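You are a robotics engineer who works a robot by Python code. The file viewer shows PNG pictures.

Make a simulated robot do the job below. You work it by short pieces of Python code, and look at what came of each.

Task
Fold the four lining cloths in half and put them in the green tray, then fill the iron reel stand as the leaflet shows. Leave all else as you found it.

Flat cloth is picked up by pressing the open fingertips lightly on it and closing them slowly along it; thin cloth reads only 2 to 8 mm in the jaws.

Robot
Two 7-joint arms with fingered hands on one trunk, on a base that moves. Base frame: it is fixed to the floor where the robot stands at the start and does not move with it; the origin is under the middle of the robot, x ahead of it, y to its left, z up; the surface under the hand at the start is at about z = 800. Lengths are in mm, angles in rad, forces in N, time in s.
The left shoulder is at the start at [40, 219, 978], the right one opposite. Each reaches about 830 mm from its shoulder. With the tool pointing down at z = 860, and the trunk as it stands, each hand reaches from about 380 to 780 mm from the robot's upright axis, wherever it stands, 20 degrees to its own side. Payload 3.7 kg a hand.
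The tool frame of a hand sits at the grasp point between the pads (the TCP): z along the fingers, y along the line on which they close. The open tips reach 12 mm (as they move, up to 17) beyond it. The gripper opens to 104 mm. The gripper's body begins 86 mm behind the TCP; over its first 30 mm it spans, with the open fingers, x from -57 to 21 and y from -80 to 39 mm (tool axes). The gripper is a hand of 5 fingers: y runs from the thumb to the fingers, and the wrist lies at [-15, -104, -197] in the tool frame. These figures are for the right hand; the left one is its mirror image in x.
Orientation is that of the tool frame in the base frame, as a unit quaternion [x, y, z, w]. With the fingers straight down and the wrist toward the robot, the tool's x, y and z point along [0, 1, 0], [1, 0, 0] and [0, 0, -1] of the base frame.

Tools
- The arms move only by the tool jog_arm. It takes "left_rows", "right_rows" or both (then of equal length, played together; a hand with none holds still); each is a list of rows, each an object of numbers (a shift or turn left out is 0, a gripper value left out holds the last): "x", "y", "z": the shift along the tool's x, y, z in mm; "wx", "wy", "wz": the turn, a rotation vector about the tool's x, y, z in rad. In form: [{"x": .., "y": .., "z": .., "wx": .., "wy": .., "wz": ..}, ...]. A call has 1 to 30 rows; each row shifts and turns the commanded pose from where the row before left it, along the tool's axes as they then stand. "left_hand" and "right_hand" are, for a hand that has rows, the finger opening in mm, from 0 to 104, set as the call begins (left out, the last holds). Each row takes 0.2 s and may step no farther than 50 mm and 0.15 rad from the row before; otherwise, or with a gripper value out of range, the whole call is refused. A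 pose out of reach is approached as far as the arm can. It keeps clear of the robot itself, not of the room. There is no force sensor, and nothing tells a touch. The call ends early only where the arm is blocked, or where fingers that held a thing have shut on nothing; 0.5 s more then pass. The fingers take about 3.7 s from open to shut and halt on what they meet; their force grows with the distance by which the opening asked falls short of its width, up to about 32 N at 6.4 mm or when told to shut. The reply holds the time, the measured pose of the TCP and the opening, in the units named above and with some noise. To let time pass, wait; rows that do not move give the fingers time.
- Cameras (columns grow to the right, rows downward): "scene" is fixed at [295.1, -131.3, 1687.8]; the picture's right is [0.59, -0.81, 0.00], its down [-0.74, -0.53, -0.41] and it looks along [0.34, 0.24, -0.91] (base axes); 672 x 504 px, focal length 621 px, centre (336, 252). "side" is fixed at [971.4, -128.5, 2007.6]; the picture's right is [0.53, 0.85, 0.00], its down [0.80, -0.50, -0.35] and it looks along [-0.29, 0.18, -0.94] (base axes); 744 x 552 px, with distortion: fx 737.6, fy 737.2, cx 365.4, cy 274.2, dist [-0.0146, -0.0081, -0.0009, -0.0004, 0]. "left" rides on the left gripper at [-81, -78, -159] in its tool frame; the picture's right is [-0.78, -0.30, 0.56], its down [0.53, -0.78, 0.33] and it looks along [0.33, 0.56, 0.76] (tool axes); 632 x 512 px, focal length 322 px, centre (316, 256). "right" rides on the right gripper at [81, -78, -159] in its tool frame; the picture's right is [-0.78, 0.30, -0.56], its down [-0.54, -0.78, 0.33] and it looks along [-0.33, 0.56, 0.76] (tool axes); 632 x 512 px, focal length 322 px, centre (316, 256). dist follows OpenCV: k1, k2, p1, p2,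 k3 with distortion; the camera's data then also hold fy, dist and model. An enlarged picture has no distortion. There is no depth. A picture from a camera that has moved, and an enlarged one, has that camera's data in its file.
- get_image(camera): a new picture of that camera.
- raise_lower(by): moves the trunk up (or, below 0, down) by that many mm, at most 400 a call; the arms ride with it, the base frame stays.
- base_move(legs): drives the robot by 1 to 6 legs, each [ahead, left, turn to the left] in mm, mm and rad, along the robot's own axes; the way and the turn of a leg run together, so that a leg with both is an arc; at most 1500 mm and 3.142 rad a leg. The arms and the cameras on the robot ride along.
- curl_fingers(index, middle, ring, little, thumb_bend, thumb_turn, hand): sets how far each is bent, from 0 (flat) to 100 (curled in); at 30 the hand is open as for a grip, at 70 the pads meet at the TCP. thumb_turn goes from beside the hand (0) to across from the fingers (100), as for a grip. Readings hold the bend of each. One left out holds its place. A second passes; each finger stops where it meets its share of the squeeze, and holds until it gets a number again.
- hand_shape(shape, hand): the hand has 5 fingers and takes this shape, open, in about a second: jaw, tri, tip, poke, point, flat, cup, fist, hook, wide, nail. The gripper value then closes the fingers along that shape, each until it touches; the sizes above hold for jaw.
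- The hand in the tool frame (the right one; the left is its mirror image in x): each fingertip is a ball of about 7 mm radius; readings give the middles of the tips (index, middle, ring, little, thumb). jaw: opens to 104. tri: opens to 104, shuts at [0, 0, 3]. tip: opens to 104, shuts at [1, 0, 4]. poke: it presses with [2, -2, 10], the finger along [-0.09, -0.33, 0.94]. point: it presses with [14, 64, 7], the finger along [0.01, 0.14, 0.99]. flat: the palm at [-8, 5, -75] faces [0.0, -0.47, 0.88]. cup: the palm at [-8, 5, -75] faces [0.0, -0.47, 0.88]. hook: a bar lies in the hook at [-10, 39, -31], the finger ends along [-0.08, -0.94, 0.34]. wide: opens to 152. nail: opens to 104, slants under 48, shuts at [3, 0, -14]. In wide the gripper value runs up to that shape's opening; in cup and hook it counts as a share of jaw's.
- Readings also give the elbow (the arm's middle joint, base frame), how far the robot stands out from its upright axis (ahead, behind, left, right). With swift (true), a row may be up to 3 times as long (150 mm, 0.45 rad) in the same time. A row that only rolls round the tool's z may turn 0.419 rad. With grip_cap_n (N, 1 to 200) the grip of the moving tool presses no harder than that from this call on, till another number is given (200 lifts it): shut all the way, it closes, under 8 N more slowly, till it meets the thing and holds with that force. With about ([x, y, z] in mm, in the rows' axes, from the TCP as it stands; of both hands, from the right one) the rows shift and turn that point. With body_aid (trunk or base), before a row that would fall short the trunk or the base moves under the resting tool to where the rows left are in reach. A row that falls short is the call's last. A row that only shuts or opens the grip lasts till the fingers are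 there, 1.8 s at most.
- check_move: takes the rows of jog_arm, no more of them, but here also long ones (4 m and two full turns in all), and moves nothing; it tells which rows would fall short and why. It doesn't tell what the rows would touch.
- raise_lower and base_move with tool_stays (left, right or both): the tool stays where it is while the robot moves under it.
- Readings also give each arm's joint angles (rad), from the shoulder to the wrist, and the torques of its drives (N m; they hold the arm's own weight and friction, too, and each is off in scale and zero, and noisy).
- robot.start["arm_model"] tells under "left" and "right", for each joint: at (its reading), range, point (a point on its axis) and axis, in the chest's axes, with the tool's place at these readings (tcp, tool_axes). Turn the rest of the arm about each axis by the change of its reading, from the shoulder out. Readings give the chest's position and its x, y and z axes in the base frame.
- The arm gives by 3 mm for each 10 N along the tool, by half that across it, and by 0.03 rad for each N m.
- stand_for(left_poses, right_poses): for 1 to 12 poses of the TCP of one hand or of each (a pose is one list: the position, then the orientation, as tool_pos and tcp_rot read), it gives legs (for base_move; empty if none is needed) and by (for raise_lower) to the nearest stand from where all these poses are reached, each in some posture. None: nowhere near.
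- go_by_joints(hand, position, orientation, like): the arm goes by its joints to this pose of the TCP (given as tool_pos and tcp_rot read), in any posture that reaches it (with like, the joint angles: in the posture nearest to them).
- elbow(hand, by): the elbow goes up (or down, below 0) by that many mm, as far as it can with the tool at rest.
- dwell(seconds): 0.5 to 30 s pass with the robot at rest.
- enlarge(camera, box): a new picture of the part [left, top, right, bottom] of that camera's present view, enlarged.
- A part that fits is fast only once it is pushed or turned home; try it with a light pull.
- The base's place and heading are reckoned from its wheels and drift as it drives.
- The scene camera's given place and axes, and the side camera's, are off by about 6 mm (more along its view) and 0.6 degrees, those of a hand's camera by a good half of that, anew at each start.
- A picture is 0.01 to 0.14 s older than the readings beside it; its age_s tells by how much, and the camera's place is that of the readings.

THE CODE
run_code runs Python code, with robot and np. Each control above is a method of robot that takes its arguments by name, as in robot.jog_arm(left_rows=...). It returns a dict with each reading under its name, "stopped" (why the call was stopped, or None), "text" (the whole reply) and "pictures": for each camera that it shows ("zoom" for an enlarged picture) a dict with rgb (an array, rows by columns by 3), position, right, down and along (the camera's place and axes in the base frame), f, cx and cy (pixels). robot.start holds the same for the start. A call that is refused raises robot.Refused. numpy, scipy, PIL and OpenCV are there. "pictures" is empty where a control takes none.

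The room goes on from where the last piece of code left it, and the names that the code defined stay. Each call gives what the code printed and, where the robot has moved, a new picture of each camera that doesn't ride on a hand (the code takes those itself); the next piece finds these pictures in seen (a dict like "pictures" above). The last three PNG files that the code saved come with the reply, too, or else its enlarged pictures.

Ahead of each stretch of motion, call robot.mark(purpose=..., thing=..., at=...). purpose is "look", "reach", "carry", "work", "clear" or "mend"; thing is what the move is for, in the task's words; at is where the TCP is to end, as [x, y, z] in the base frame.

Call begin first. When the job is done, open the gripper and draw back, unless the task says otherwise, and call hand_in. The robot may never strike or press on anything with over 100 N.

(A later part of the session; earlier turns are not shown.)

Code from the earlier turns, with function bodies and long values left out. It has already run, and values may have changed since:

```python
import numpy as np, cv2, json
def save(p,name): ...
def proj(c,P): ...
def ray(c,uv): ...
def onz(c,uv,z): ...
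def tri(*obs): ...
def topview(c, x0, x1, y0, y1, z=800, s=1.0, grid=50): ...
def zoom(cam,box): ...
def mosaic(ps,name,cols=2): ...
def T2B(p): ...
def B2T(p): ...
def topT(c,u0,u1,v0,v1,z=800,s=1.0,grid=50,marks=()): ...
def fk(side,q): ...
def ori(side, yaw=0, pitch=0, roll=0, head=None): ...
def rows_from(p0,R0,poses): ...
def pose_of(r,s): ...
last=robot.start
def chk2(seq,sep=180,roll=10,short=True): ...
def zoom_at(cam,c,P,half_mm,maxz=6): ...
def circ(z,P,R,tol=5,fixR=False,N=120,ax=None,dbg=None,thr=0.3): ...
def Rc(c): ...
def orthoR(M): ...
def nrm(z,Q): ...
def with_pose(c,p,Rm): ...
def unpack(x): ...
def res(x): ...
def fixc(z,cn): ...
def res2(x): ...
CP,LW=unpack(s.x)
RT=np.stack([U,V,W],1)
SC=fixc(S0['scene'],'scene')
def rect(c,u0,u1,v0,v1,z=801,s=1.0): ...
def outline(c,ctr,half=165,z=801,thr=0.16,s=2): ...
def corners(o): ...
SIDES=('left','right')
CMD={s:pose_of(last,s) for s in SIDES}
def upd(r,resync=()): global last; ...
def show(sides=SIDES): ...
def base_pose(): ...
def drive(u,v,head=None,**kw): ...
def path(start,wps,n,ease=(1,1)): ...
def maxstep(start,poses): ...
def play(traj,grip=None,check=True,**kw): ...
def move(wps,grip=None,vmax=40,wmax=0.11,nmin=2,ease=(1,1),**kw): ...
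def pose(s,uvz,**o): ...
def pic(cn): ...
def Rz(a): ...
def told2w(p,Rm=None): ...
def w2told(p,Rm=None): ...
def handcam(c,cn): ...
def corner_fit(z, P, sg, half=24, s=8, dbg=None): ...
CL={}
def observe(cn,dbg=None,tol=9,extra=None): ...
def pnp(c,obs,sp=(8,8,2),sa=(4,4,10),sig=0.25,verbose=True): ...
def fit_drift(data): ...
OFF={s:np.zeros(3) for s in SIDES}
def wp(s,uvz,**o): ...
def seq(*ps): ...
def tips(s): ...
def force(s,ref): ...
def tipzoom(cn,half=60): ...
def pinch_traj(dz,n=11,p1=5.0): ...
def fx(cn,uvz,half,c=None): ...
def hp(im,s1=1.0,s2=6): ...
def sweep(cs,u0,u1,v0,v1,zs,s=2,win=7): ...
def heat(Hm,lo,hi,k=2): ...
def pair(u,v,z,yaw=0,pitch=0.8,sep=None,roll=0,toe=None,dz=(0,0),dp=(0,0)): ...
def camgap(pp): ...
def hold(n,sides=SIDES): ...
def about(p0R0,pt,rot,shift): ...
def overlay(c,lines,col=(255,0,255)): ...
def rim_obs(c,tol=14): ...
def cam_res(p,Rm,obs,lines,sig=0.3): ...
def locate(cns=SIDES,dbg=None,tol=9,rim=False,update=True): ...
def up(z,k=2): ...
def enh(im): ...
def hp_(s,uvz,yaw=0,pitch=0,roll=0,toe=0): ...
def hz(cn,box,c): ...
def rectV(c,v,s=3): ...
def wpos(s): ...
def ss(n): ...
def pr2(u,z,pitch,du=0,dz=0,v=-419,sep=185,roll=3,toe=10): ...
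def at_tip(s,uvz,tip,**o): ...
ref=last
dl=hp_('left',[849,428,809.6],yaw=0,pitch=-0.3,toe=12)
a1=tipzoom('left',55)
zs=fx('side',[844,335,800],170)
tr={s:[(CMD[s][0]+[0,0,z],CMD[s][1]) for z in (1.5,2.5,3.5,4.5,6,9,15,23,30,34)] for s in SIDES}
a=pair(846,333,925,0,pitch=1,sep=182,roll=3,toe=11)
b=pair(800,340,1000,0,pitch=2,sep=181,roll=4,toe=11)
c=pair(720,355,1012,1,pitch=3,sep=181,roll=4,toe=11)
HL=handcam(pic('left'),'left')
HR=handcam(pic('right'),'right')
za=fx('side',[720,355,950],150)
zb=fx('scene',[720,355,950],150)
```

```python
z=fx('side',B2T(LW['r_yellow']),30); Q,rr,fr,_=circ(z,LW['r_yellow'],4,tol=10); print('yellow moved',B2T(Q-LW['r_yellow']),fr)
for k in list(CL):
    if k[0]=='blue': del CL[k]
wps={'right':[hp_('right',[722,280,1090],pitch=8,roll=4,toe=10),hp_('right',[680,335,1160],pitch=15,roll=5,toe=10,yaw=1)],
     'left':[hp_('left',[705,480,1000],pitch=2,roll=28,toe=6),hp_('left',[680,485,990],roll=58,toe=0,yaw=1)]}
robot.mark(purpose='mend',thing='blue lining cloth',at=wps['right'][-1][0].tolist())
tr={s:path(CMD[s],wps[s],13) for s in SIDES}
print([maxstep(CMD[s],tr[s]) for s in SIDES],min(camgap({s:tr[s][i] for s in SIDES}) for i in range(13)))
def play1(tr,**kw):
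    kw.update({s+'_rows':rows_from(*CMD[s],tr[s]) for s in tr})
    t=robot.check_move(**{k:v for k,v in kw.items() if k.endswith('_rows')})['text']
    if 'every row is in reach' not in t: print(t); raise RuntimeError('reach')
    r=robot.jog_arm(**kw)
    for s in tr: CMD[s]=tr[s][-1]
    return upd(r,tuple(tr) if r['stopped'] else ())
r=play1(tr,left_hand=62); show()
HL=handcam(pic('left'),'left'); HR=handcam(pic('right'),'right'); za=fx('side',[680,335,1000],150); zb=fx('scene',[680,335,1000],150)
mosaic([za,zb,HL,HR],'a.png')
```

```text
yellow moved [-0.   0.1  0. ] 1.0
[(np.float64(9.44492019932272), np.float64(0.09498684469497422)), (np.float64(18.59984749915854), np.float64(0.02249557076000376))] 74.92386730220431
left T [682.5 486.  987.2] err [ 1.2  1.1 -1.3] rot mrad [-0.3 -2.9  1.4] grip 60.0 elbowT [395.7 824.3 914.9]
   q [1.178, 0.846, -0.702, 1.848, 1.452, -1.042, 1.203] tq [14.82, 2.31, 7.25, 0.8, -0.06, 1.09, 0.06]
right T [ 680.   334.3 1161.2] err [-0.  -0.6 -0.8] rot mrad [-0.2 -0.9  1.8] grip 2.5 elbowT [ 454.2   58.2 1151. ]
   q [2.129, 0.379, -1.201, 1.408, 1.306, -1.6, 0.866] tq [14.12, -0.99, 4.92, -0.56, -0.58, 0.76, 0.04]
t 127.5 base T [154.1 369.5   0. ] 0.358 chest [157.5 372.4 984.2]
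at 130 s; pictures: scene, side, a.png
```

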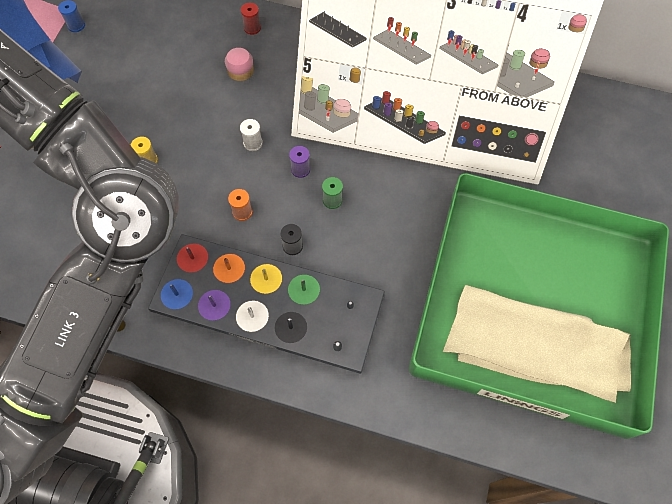

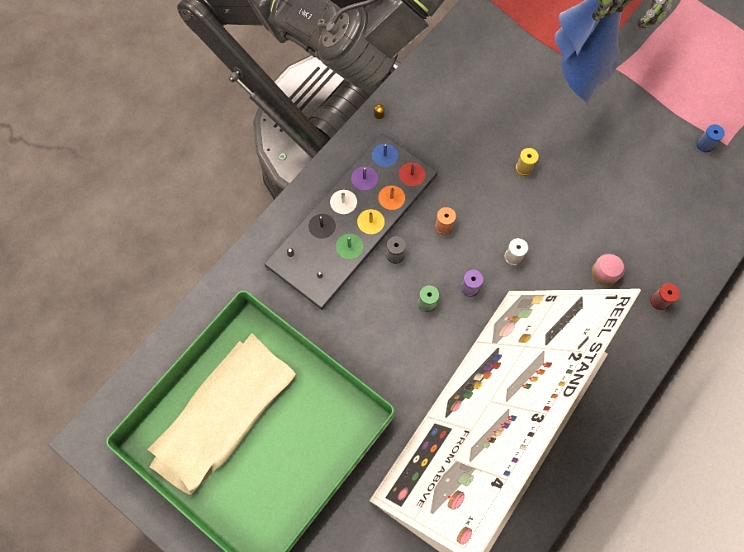

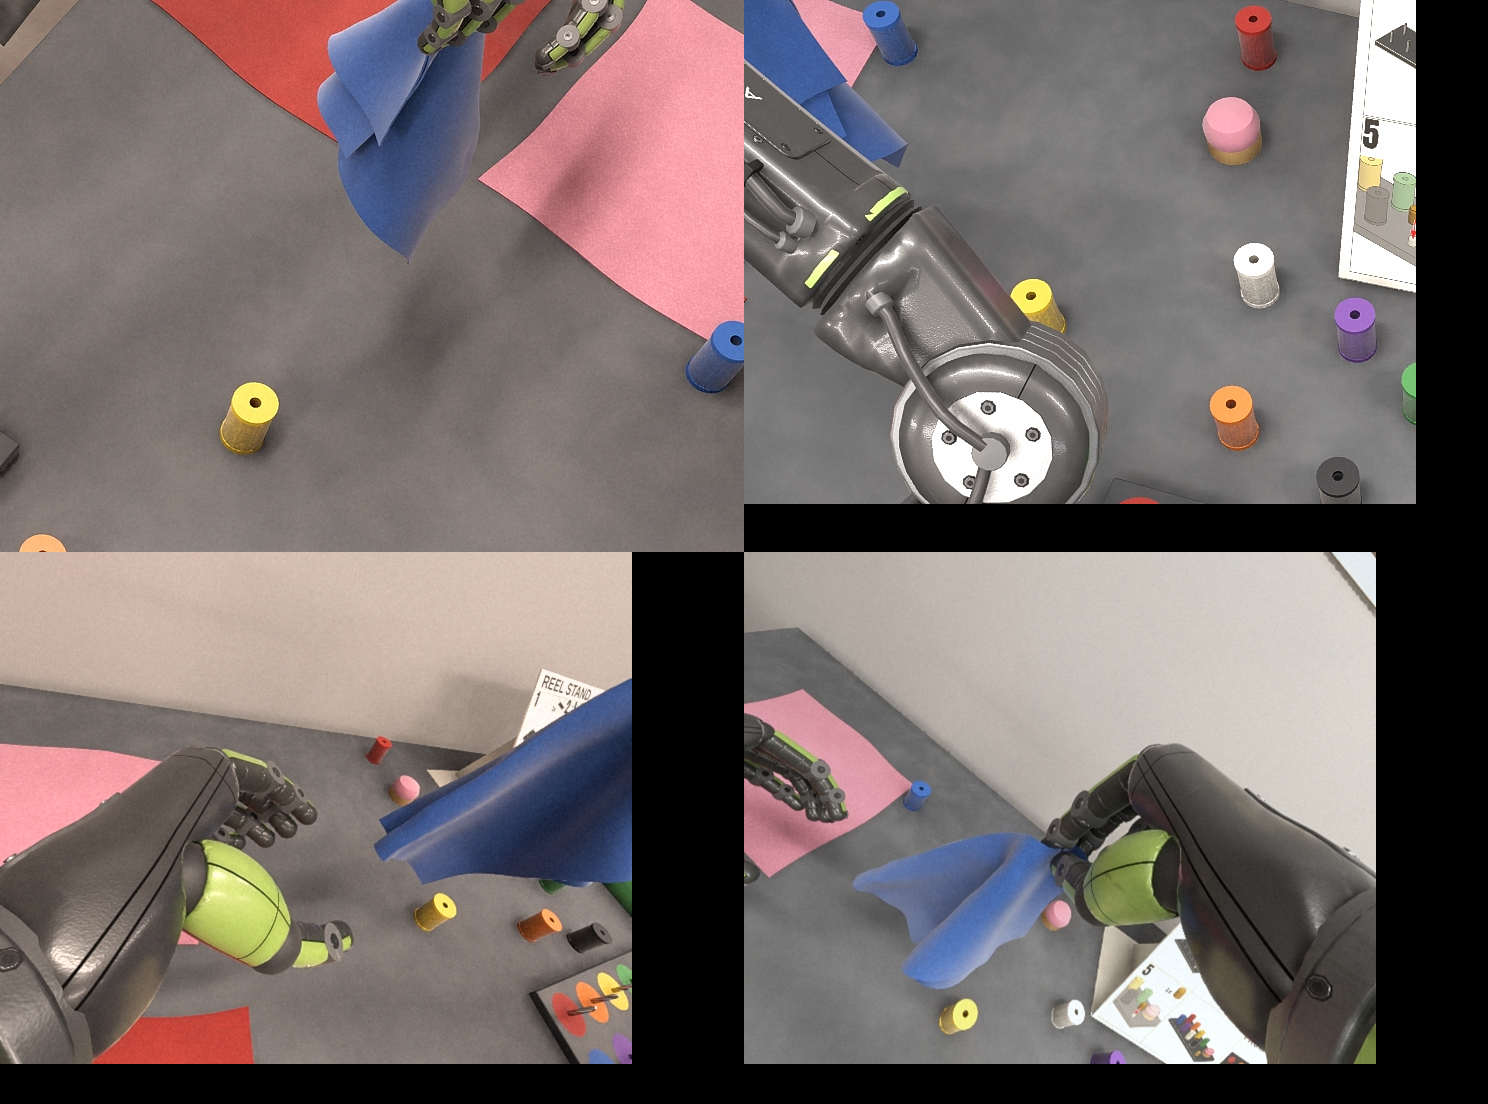

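```python
robot.mark(purpose='carry',thing='blue lining cloth',at=T2B([620,-455,1160]).tolist())
r=drive(100,-412); show()
HC=locate(rim=True,tol=16); HC=locate(rim=True,tol=7)
pr=wpos('right'); print(pr,wpos('left'))
ctr=pr+[0,20,-150]; za=fx('side',ctr,130); zb=fx('scene',ctr,130)
mosaic([enh(up(z,1)) for z in (za,zb,HC['left'],HC['right'])],'a.png')
```

```text
left T [ 623.4 -305.6  987.1] err [0. 0. 0.] rot mrad [0. 0. 0.] grip 60.0 elbowT [354.1  44.9 914.9]
   q [1.18, 0.846, -0.702, 1.847, 1.452, -1.042, 1.203] tq [14.26, 2.95, 7.55, 1.05, 0.04, 1.1, 0.0]
right T [ 613.9 -456.9 1161.2] err [0. 0. 0.] rot mrad [0. 0. 0.] grip 2.5 elbowT [ 374.6 -723.  1151. ]
   q [2.129, 0.379, -1.201, 1.408, 1.306, -1.6, 0.866] tq [15.47, -1.64, 4.99, -1.48, -0.73, 0.7, 0.08]
t 135.1 base T [  91.3 -393.5    0. ] 0.306 chest [  93.5 -394.2  984.1]
drift T [  3.9 -16.4   0. ] mrad 9.4
  left rest [ 0. -0.  0.] [ 0. -0. -0.] [] rim [ 0 10  0  0] rms None
  right rest [-0.  -0.  -0.7] [-0.   0.7  0.1] [] rim [ 0  0  7 14] rms None
drift T [  2.8 -20.2   0. ] mrad 11.3
  left rest [-0.  -1.   0.1] [-1.3  0.  -0.3] [] rim [ 0 11  4  0] rms None
  right rest [ 0.   1.  -0.7] [2.7 0.5 0.7] [] rim [ 0  0  6 14] rms None
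[ 621.9 -470.2 1159.2] [ 629.7 -318.7  988.6]
at 139 s; pictures: scene, side, a.png
```

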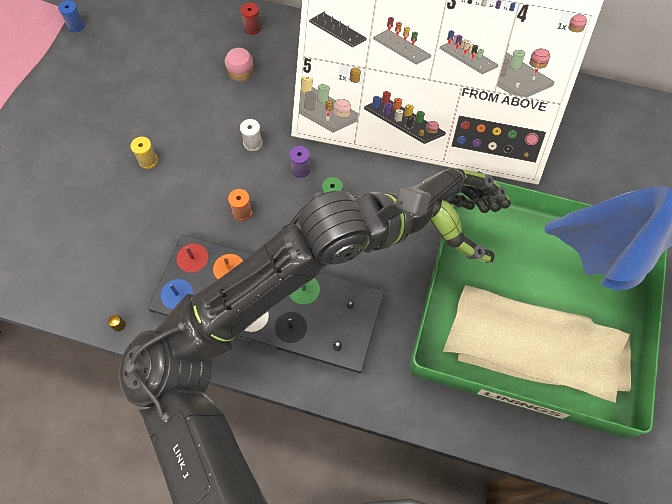

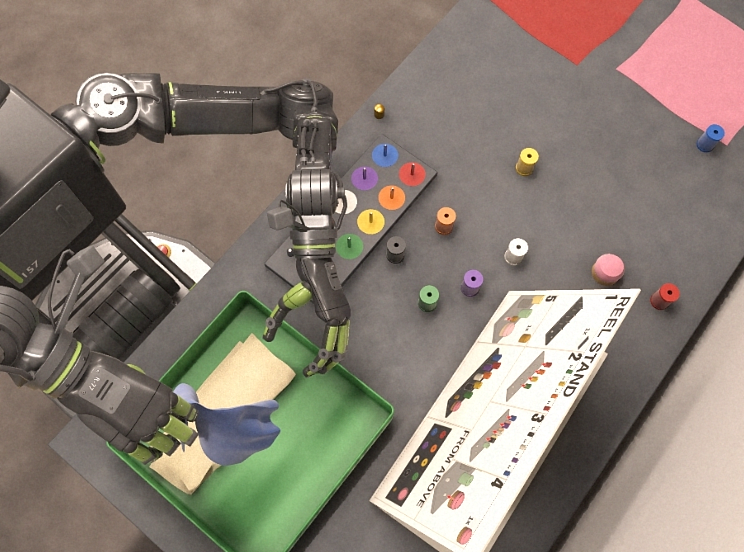

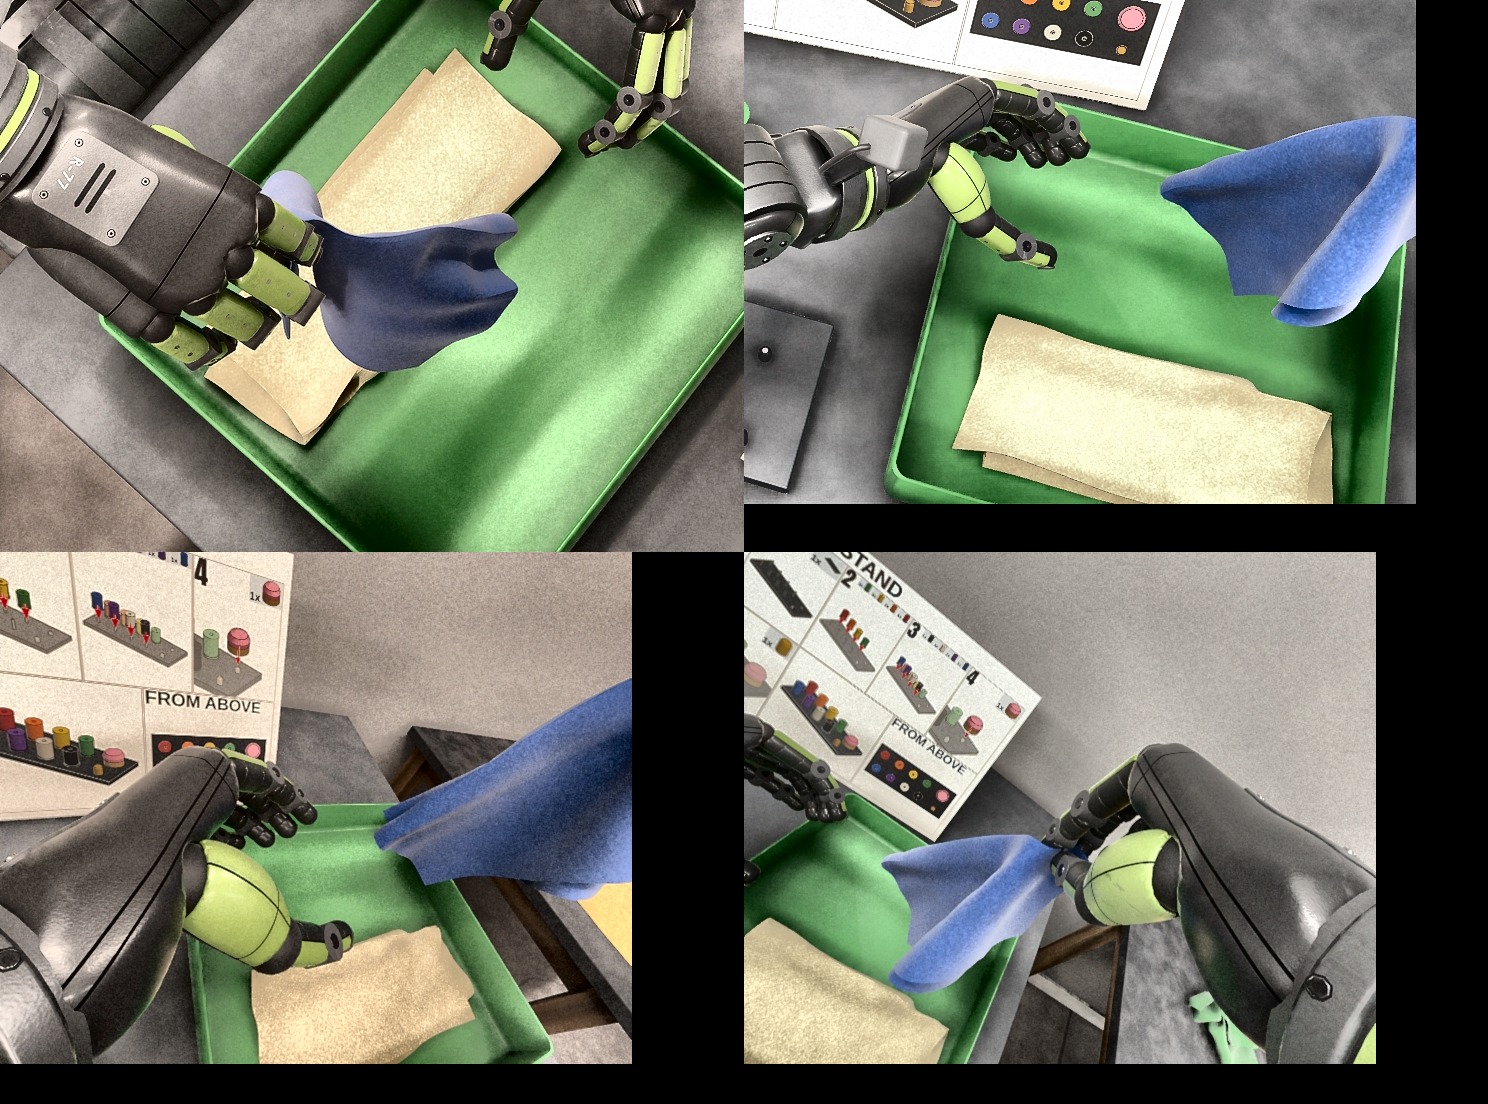

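```python
HL,HR=HC['left'],HC['right']
za=fixc(zoom('side',[170,375,300,471]),'side'); zb=fixc(zoom('scene',[530,195,660,293]),'scene'); zl=hz('left',[355,215,535,361],HL); zr=hz('right',[120,285,300,450],HR)
mosaic([enh(up(z,1)) for z in (za,zb,zl,zr)],'a.png')
zs2=fx('side',[640,-320,985],60); zb2=fx('scene',[640,-320,985],60)
def markpts(z,P,col=(255,0,255)):
    I=np.asarray(z['rgb']).astype(np.uint8).copy()
    for q in proj(z,T2B(P)): cv2.drawMarker(I,(int(q[0]),int(q[1])),col,markerSize=9)
    return I
mosaic([markpts(zs2,tips('left')),markpts(zb2,tips('left'))],'b.png')
```

```text
at 139 s; pictures: a.png, b.png
```

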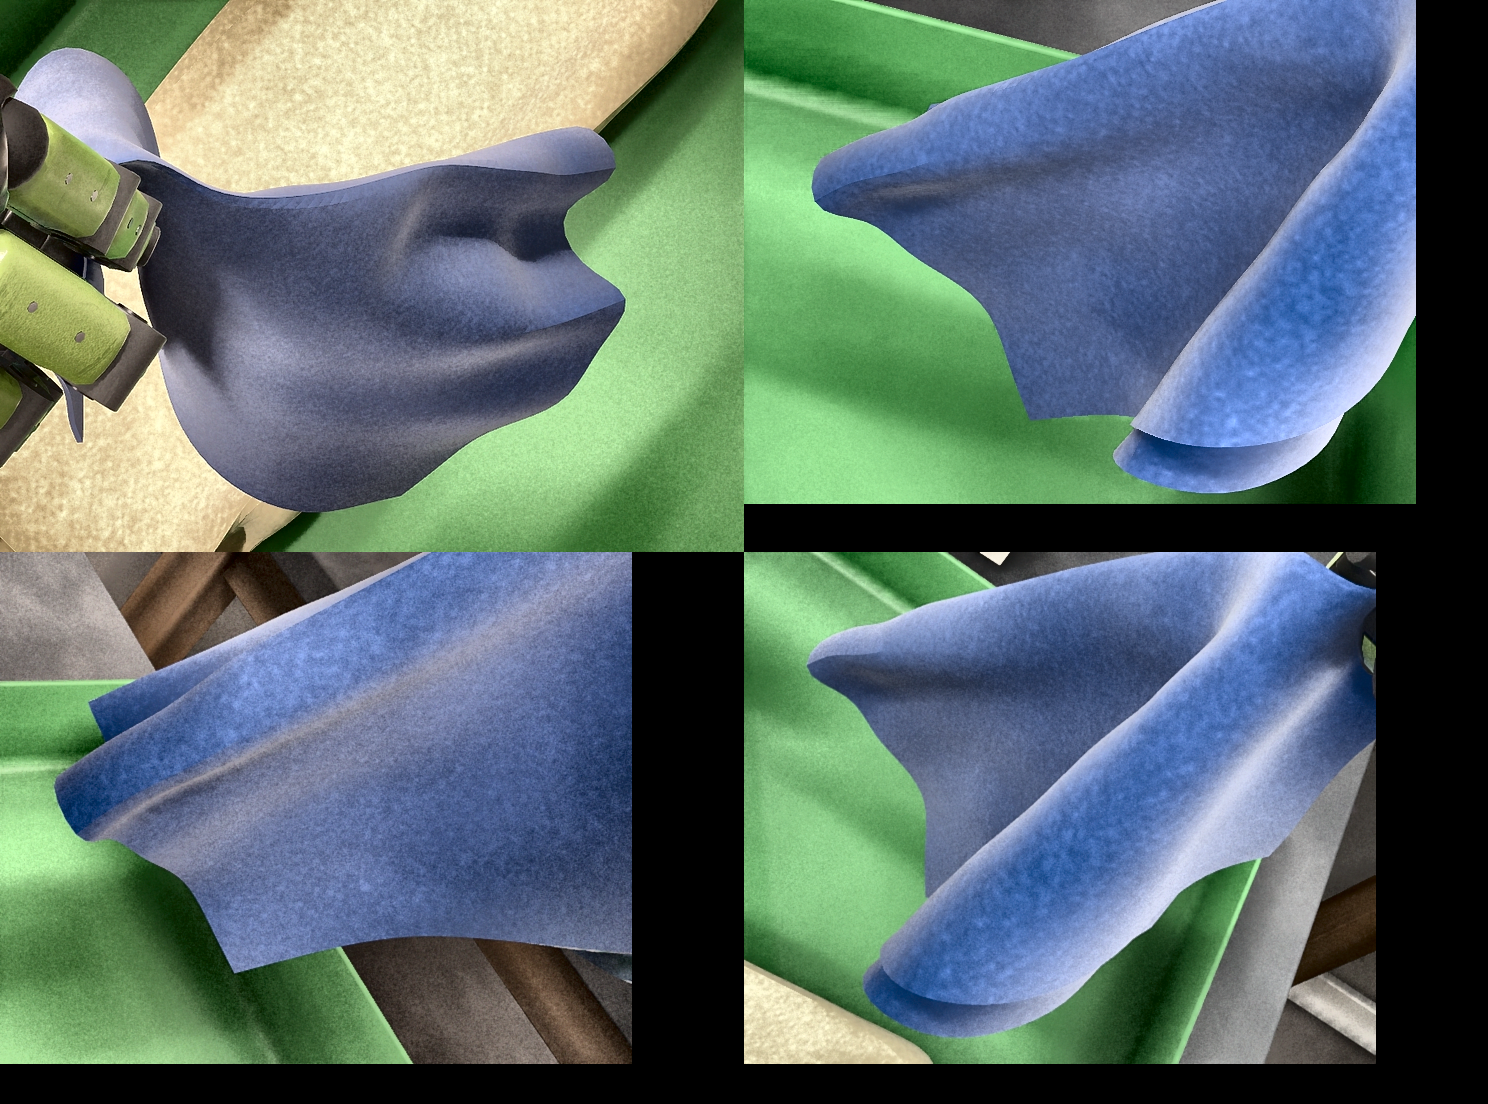

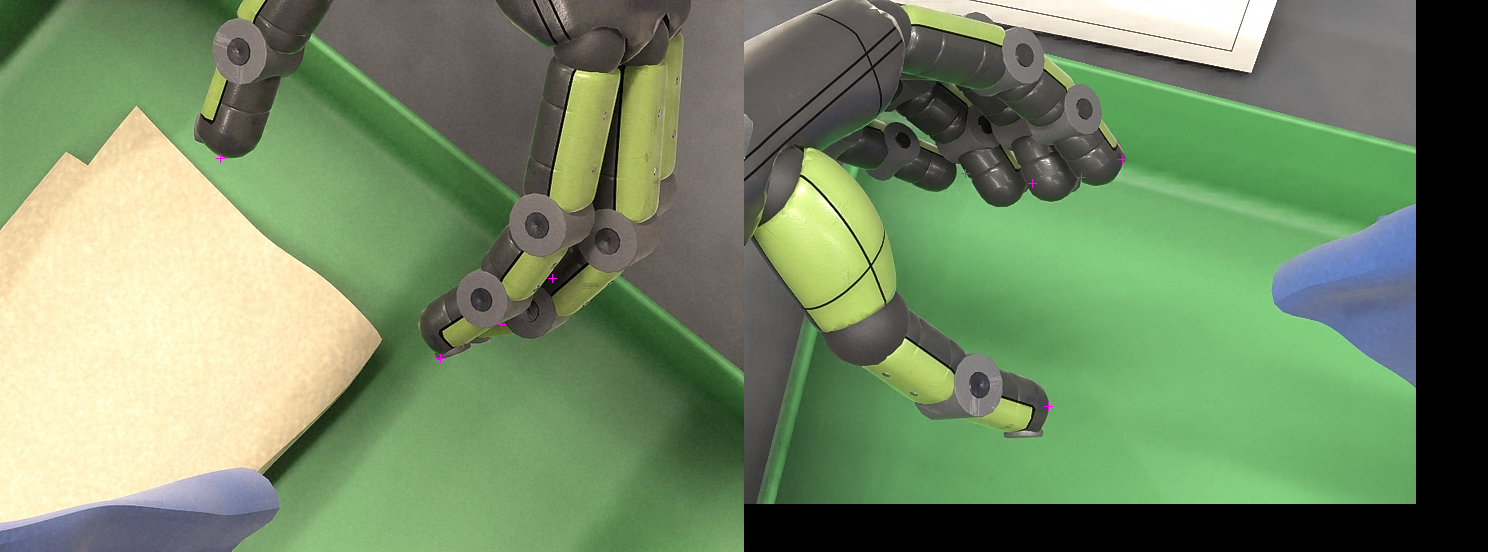

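```python
T=tips('left')
qa,e=tri((zs2,(232,128)),(zb2,(279,405))); qb,e2=tri((zs2,(445,322)),(zb2,(353,160))); print(B2T(qa)-T[4],B2T(qb)-T[0],e,e2)
dd=(B2T(qa)-T[4]+B2T(qb)-T[0])/2
# check with the cream cloth's corners, seen by the scene camera and both hand cameras
cc=onz(zb2,(0,0),800)
zc=fx('scene',[560,-420,810],150)
for nm,c,uv in (('left',HL,(472,445)),('right',HR,(205,478))): print(nm,B2T(onz(c,uv,806)))
print(B2T(onz(SC,(631,391),806)),B2T(onz(SC,(631,334),812)))
E={'NL':((zb,(285,419)),(zl,(235,420))),'knee':((zb,(245,312)),(zl,(185,328)),(zr,(180,235))),'A1':((zb,(72,205)),(zl,(88,288)),(zr,(63,113)),(za,(580,127))),
   'A2':((za,(612,168)),(zl,(58,228))),'L2':((za,(625,300)),(zb,(186,105))),'L2b':((za,(625,300)),(zl,(88,150)))}
EP={}
for k,o in E.items():
    Q,e=tri(*o); EP[k]=B2T(Q); print(k,EP[k],e)
pin=B2T(told2w(pose_of(last,'right')[0]+pose_of(last,'right')[1]@[0,6,4])); print('pinch',pin,{k:round(np.linalg.norm(EP[k]-pin)) for k in EP})
for nm,uv in (('valley',(565,228)),('k2',(568,395)),('k3',(485,435)),('FL',(402,495))):
    print(nm,[(B2T(onz(za,uv,z)).round().tolist(),round(np.linalg.norm(B2T(onz(za,uv,z))-pin))) for z in (905,925,945)])
```

```text
[-2.5  7.2  2. ] [-4.4  7.3  3.5] [0.4, 0.4] [0.0, 0.0]
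left [ 530. -567.  806.]
right [ 616.9 -560.   806. ]
[ 532.1 -570.3  806. ] [ 614.5 -559.8  812. ]
NL [ 626.  -448.3  930.4] [0.8, 0.8]
knee [ 644.4 -427.5  950.6] [3.2, 0.1, 3.1]
A1 [ 643.9 -376.3  978.8] [1.5, 2.1, 1.8, 1.6]
A2 [ 657.8 -378.1  978.4] [0.1, 0.1]
L2 [ 680.6 -399.8  975.3] [0.1, 0.1]
L2b [ 680.5 -400.1  976. ] [0.2, 0.2]
pinch [ 628.6 -469.  1159. ] {'NL': 229, 'knee': 213, 'A1': 203, 'A2': 204, 'L2': 203, 'L2b': 202}
valley [([643.0, -393.0, 905.0], 266), ([647.0, -394.0, 925.0], 247), ([652.0, -394.0, 945.0], 228)]
k2 [([672.0, -424.0, 905.0], 261), ([675.0, -425.0, 925.0], 243), ([679.0, -425.0, 945.0], 224)]
k3 [([662.0, -445.0, 905.0], 257), ([666.0, -445.0, 925.0], 238), ([669.0, -445.0, 945.0], 219)]
FL [([655.0, -469.0, 905.0], 255), ([659.0, -469.0, 925.0], 236), ([663.0, -468.0, 945.0], 217)]
at 139 s; pictures: 676_zoom.png
```

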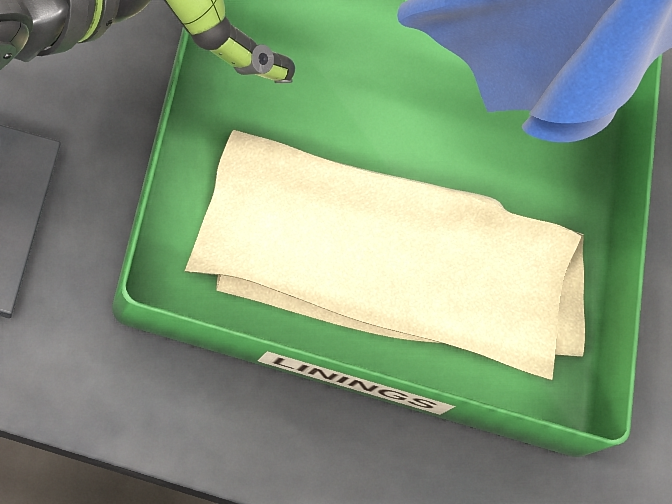

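```python
def frame(s,uvz,yT,zT):
    y=np.array(yT,float); z=np.array(zT,float); z/=np.linalg.norm(z); y-=z*(y@z); y/=np.linalg.norm(y)
    return w2told(T2B(np.array(uvz,float)-OFF[s]),RT@np.stack([np.cross(y,z),y,z],1))
zT=np.array([-0.47,-0.76,-0.45]); yT=[0.86,-0.49,-0.08]; c0=np.array([658.5,-410.5,997])
tgt=frame('left',c0+4*zT,yT,zT); pre=frame('left',c0-50*zT,yT,zT)
robot.mark(purpose='mend',thing='blue lining cloth',at=tgt[0].tolist())
r=move({'left':[pre,tgt]},grip=66,vmax=20,wmax=0.09); show(('left',))
za=fx('side',c0,70); zb=fx('scene',c0,70); mosaic([enh(markpts(za,tips('left'))),enh(markpts(zb,tips('left'))),enh(up(tipzoom('left',80),1)),enh(up(pic('right'),1))],'a.png')
```

```text
left T [ 649.1 -401.7  994. ] err [-0.2 -1.   0.3] rot mrad [3.1 0.6 0.1] grip 64.9 elbowT [433.6 -75.7 927. ]
   q [1.323, 0.398, -0.709, 1.215, 1.799, -1.293, 0.63] tq [18.54, -0.02, 6.31, 2.62, 0.71, 0.86, 0.01]
t 142.5 base T [  91.4 -393.6    0. ] 0.306 chest [  94.  -395.3  984.2]
at 142 s; pictures: scene, side, a.png
```

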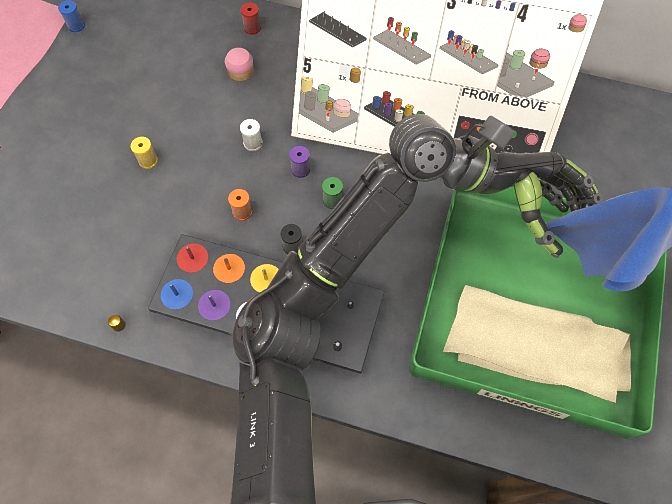

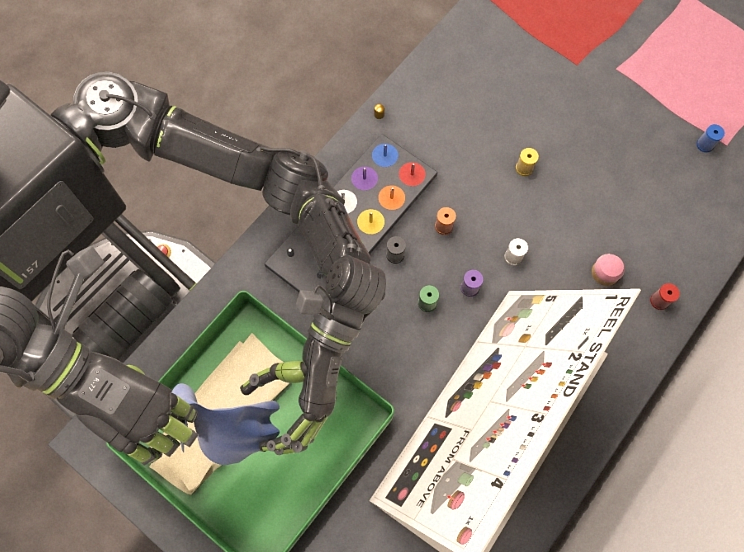

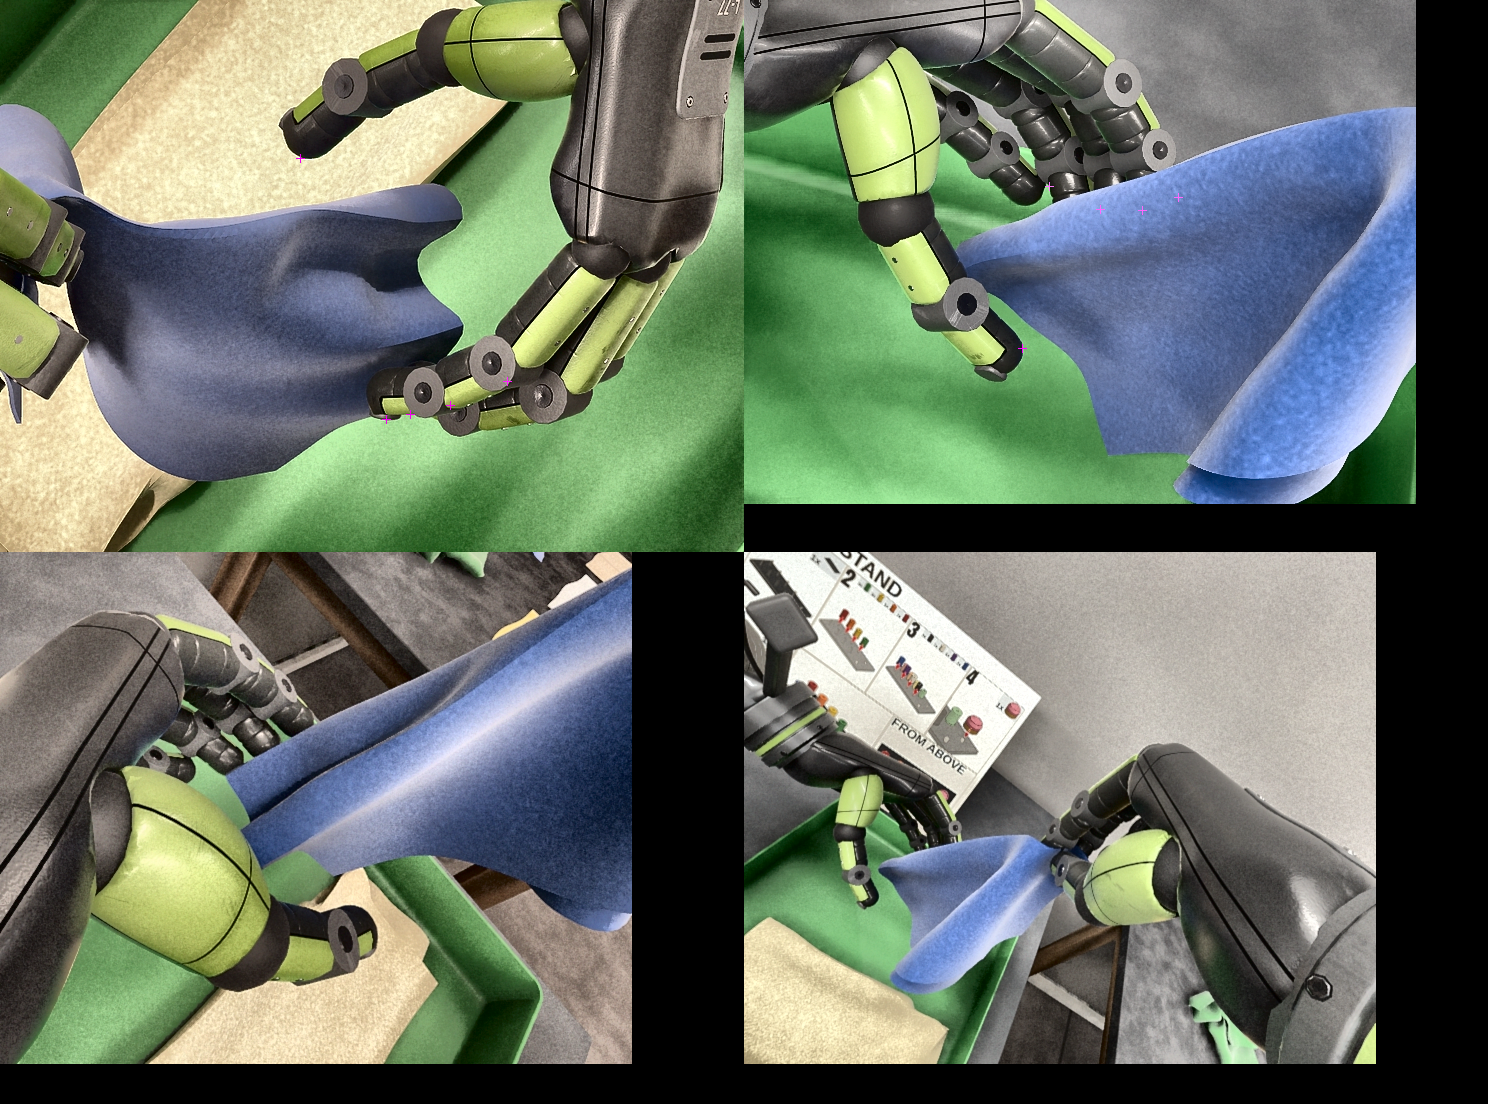

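```python
import inspect
show()
```

```text
left T [ 649.1 -401.7  994. ] err [-0.2 -1.   0.3] rot mrad [3.1 0.6 0.1] grip 64.9 elbowT [433.6 -75.7 927. ]
   q [1.323, 0.398, -0.709, 1.215, 1.799, -1.293, 0.63] tq [18.54, -0.02, 6.31, 2.62, 0.71, 0.86, 0.01]
right T [ 613.7 -458.4 1161.1] err [-0.2 -1.4 -0.1] rot mrad [ 2.8 -0.3  0.4] grip 2.5 elbowT [ 374.6 -723.  1151. ]
   q [2.129, 0.38, -1.201, 1.41, 1.306, -1.602, 0.866] tq [14.5, -1.13, 4.87, -0.8, -0.65, 0.77, 0.15]
t 142.5 base T [  91.4 -393.6    0. ] 0.306 chest [  94.  -395.3  984.2]
at 142 s; pictures: none, as the robot has not moved
```

```python
a=pic('left'); b=pic('right'); 
mosaic([a,b,pic('scene'),pic('side')],'a.png')
mosaic([fx('scene',[640,-440,1030],190),fx('side',[640,-440,1030],190)],'b.png')
```

```text
at 142 s; pictures: a.png, b.png
```

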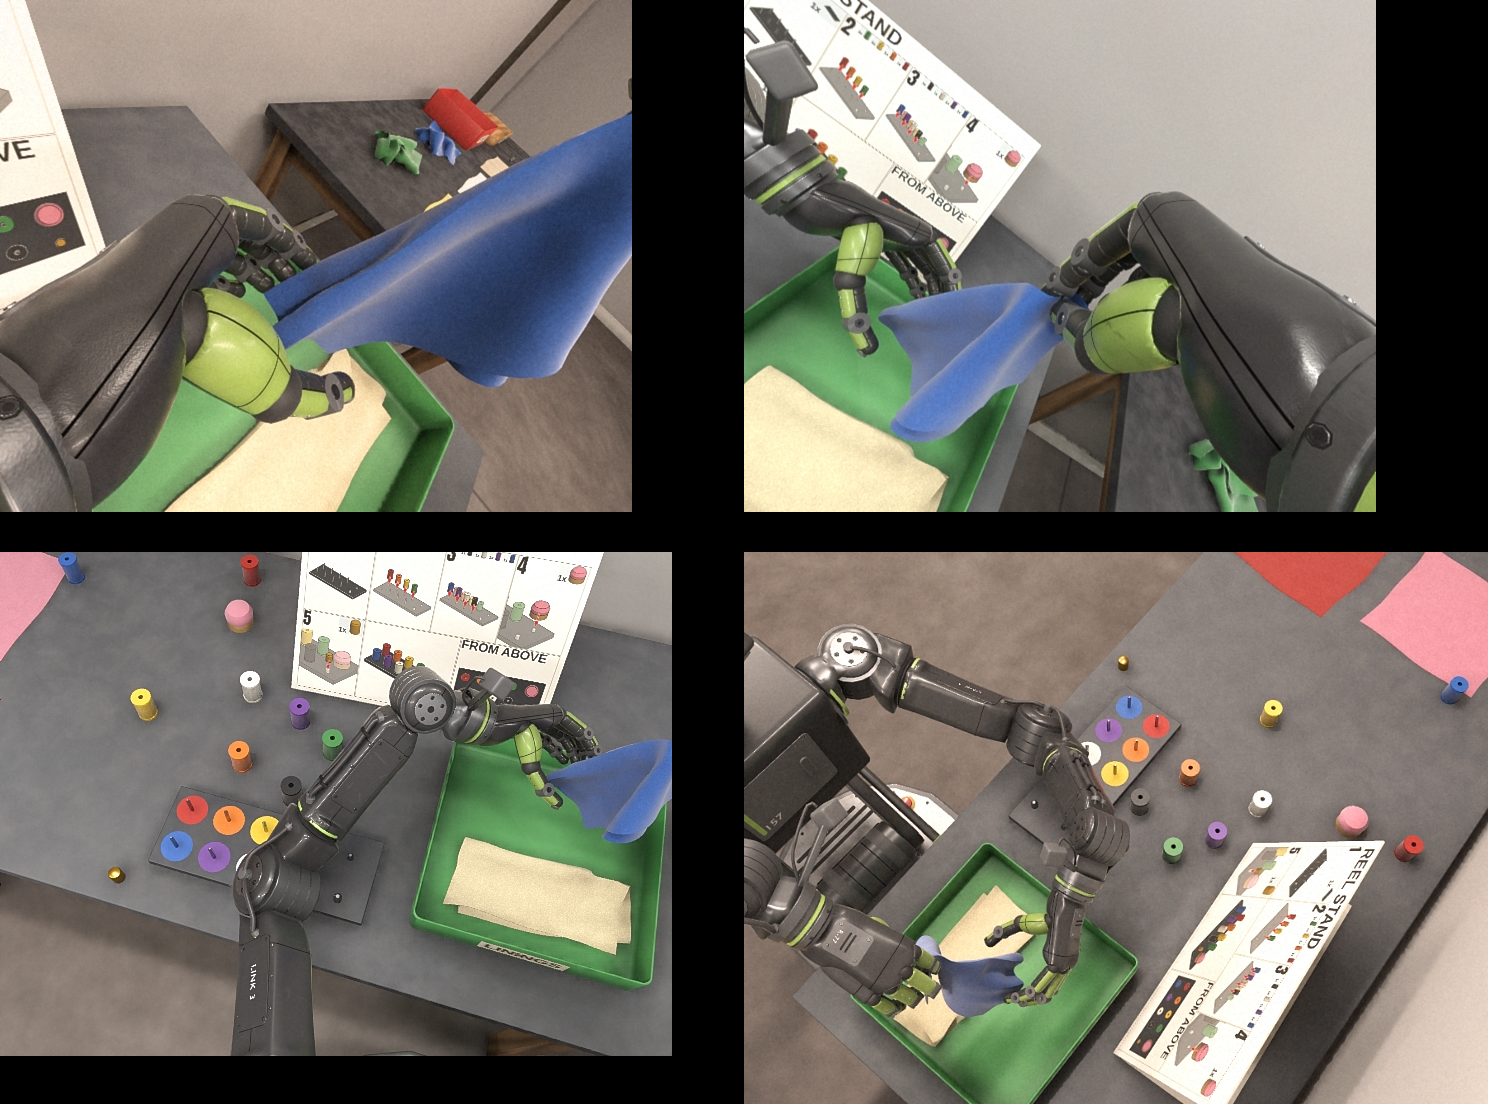

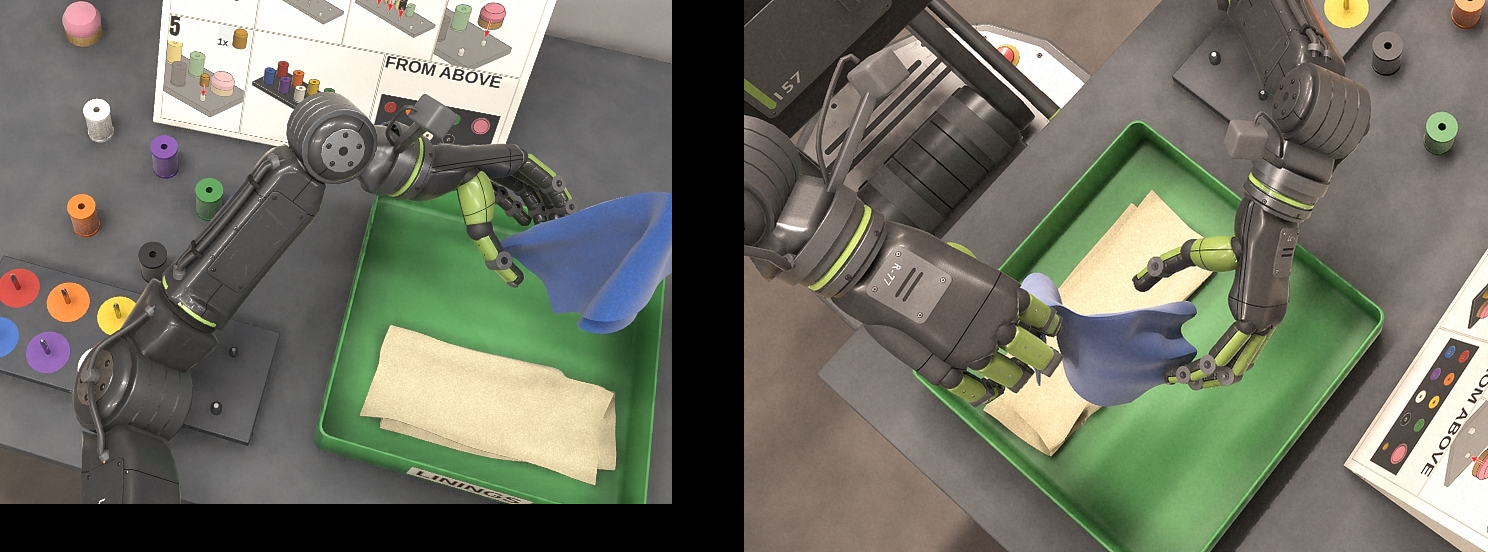

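```python
robot.mark(purpose='reach',thing='blue lining cloth',at=[float(x) for x in CMD['left'][0]])
tgt=CMD['left']
r=play({'left':[tgt]*12},grip=0,grip_cap_n=8)
show()
mosaic([pic('left'),pic('right'),fx('scene',[650,-420,1010],110),fx('side',[650,-420,1010],110)],'a.png')
```

```text
left T [ 649.5 -401.8  994.1] err [ 0.2 -1.1  0.4] rot mrad [ 1.5 -0.   1. ] grip 0.0 elbowT [433.6 -75.7 927. ]
   q [1.325, 0.398, -0.709, 1.213, 1.799, -1.293, 0.628] tq [18.32, 0.62, 6.37, 2.7, 0.67, 0.81, 0.05]
right T [ 613.7 -458.3 1161. ] err [-0.3 -1.4 -0.2] rot mrad [ 2.8 -0.3  0.4] grip 2.5 elbowT [ 374.6 -723.  1151. ]
   q [2.129, 0.38, -1.201, 1.41, 1.306, -1.602, 0.866] tq [14.9, -1.13, 4.78, -0.56, -0.69, 0.73, 0.12]
t 147.6 base T [  91.4 -393.6    0. ] 0.306 chest [  94.  -395.2  984.2]
at 148 s; pictures: scene, side, a.png
```

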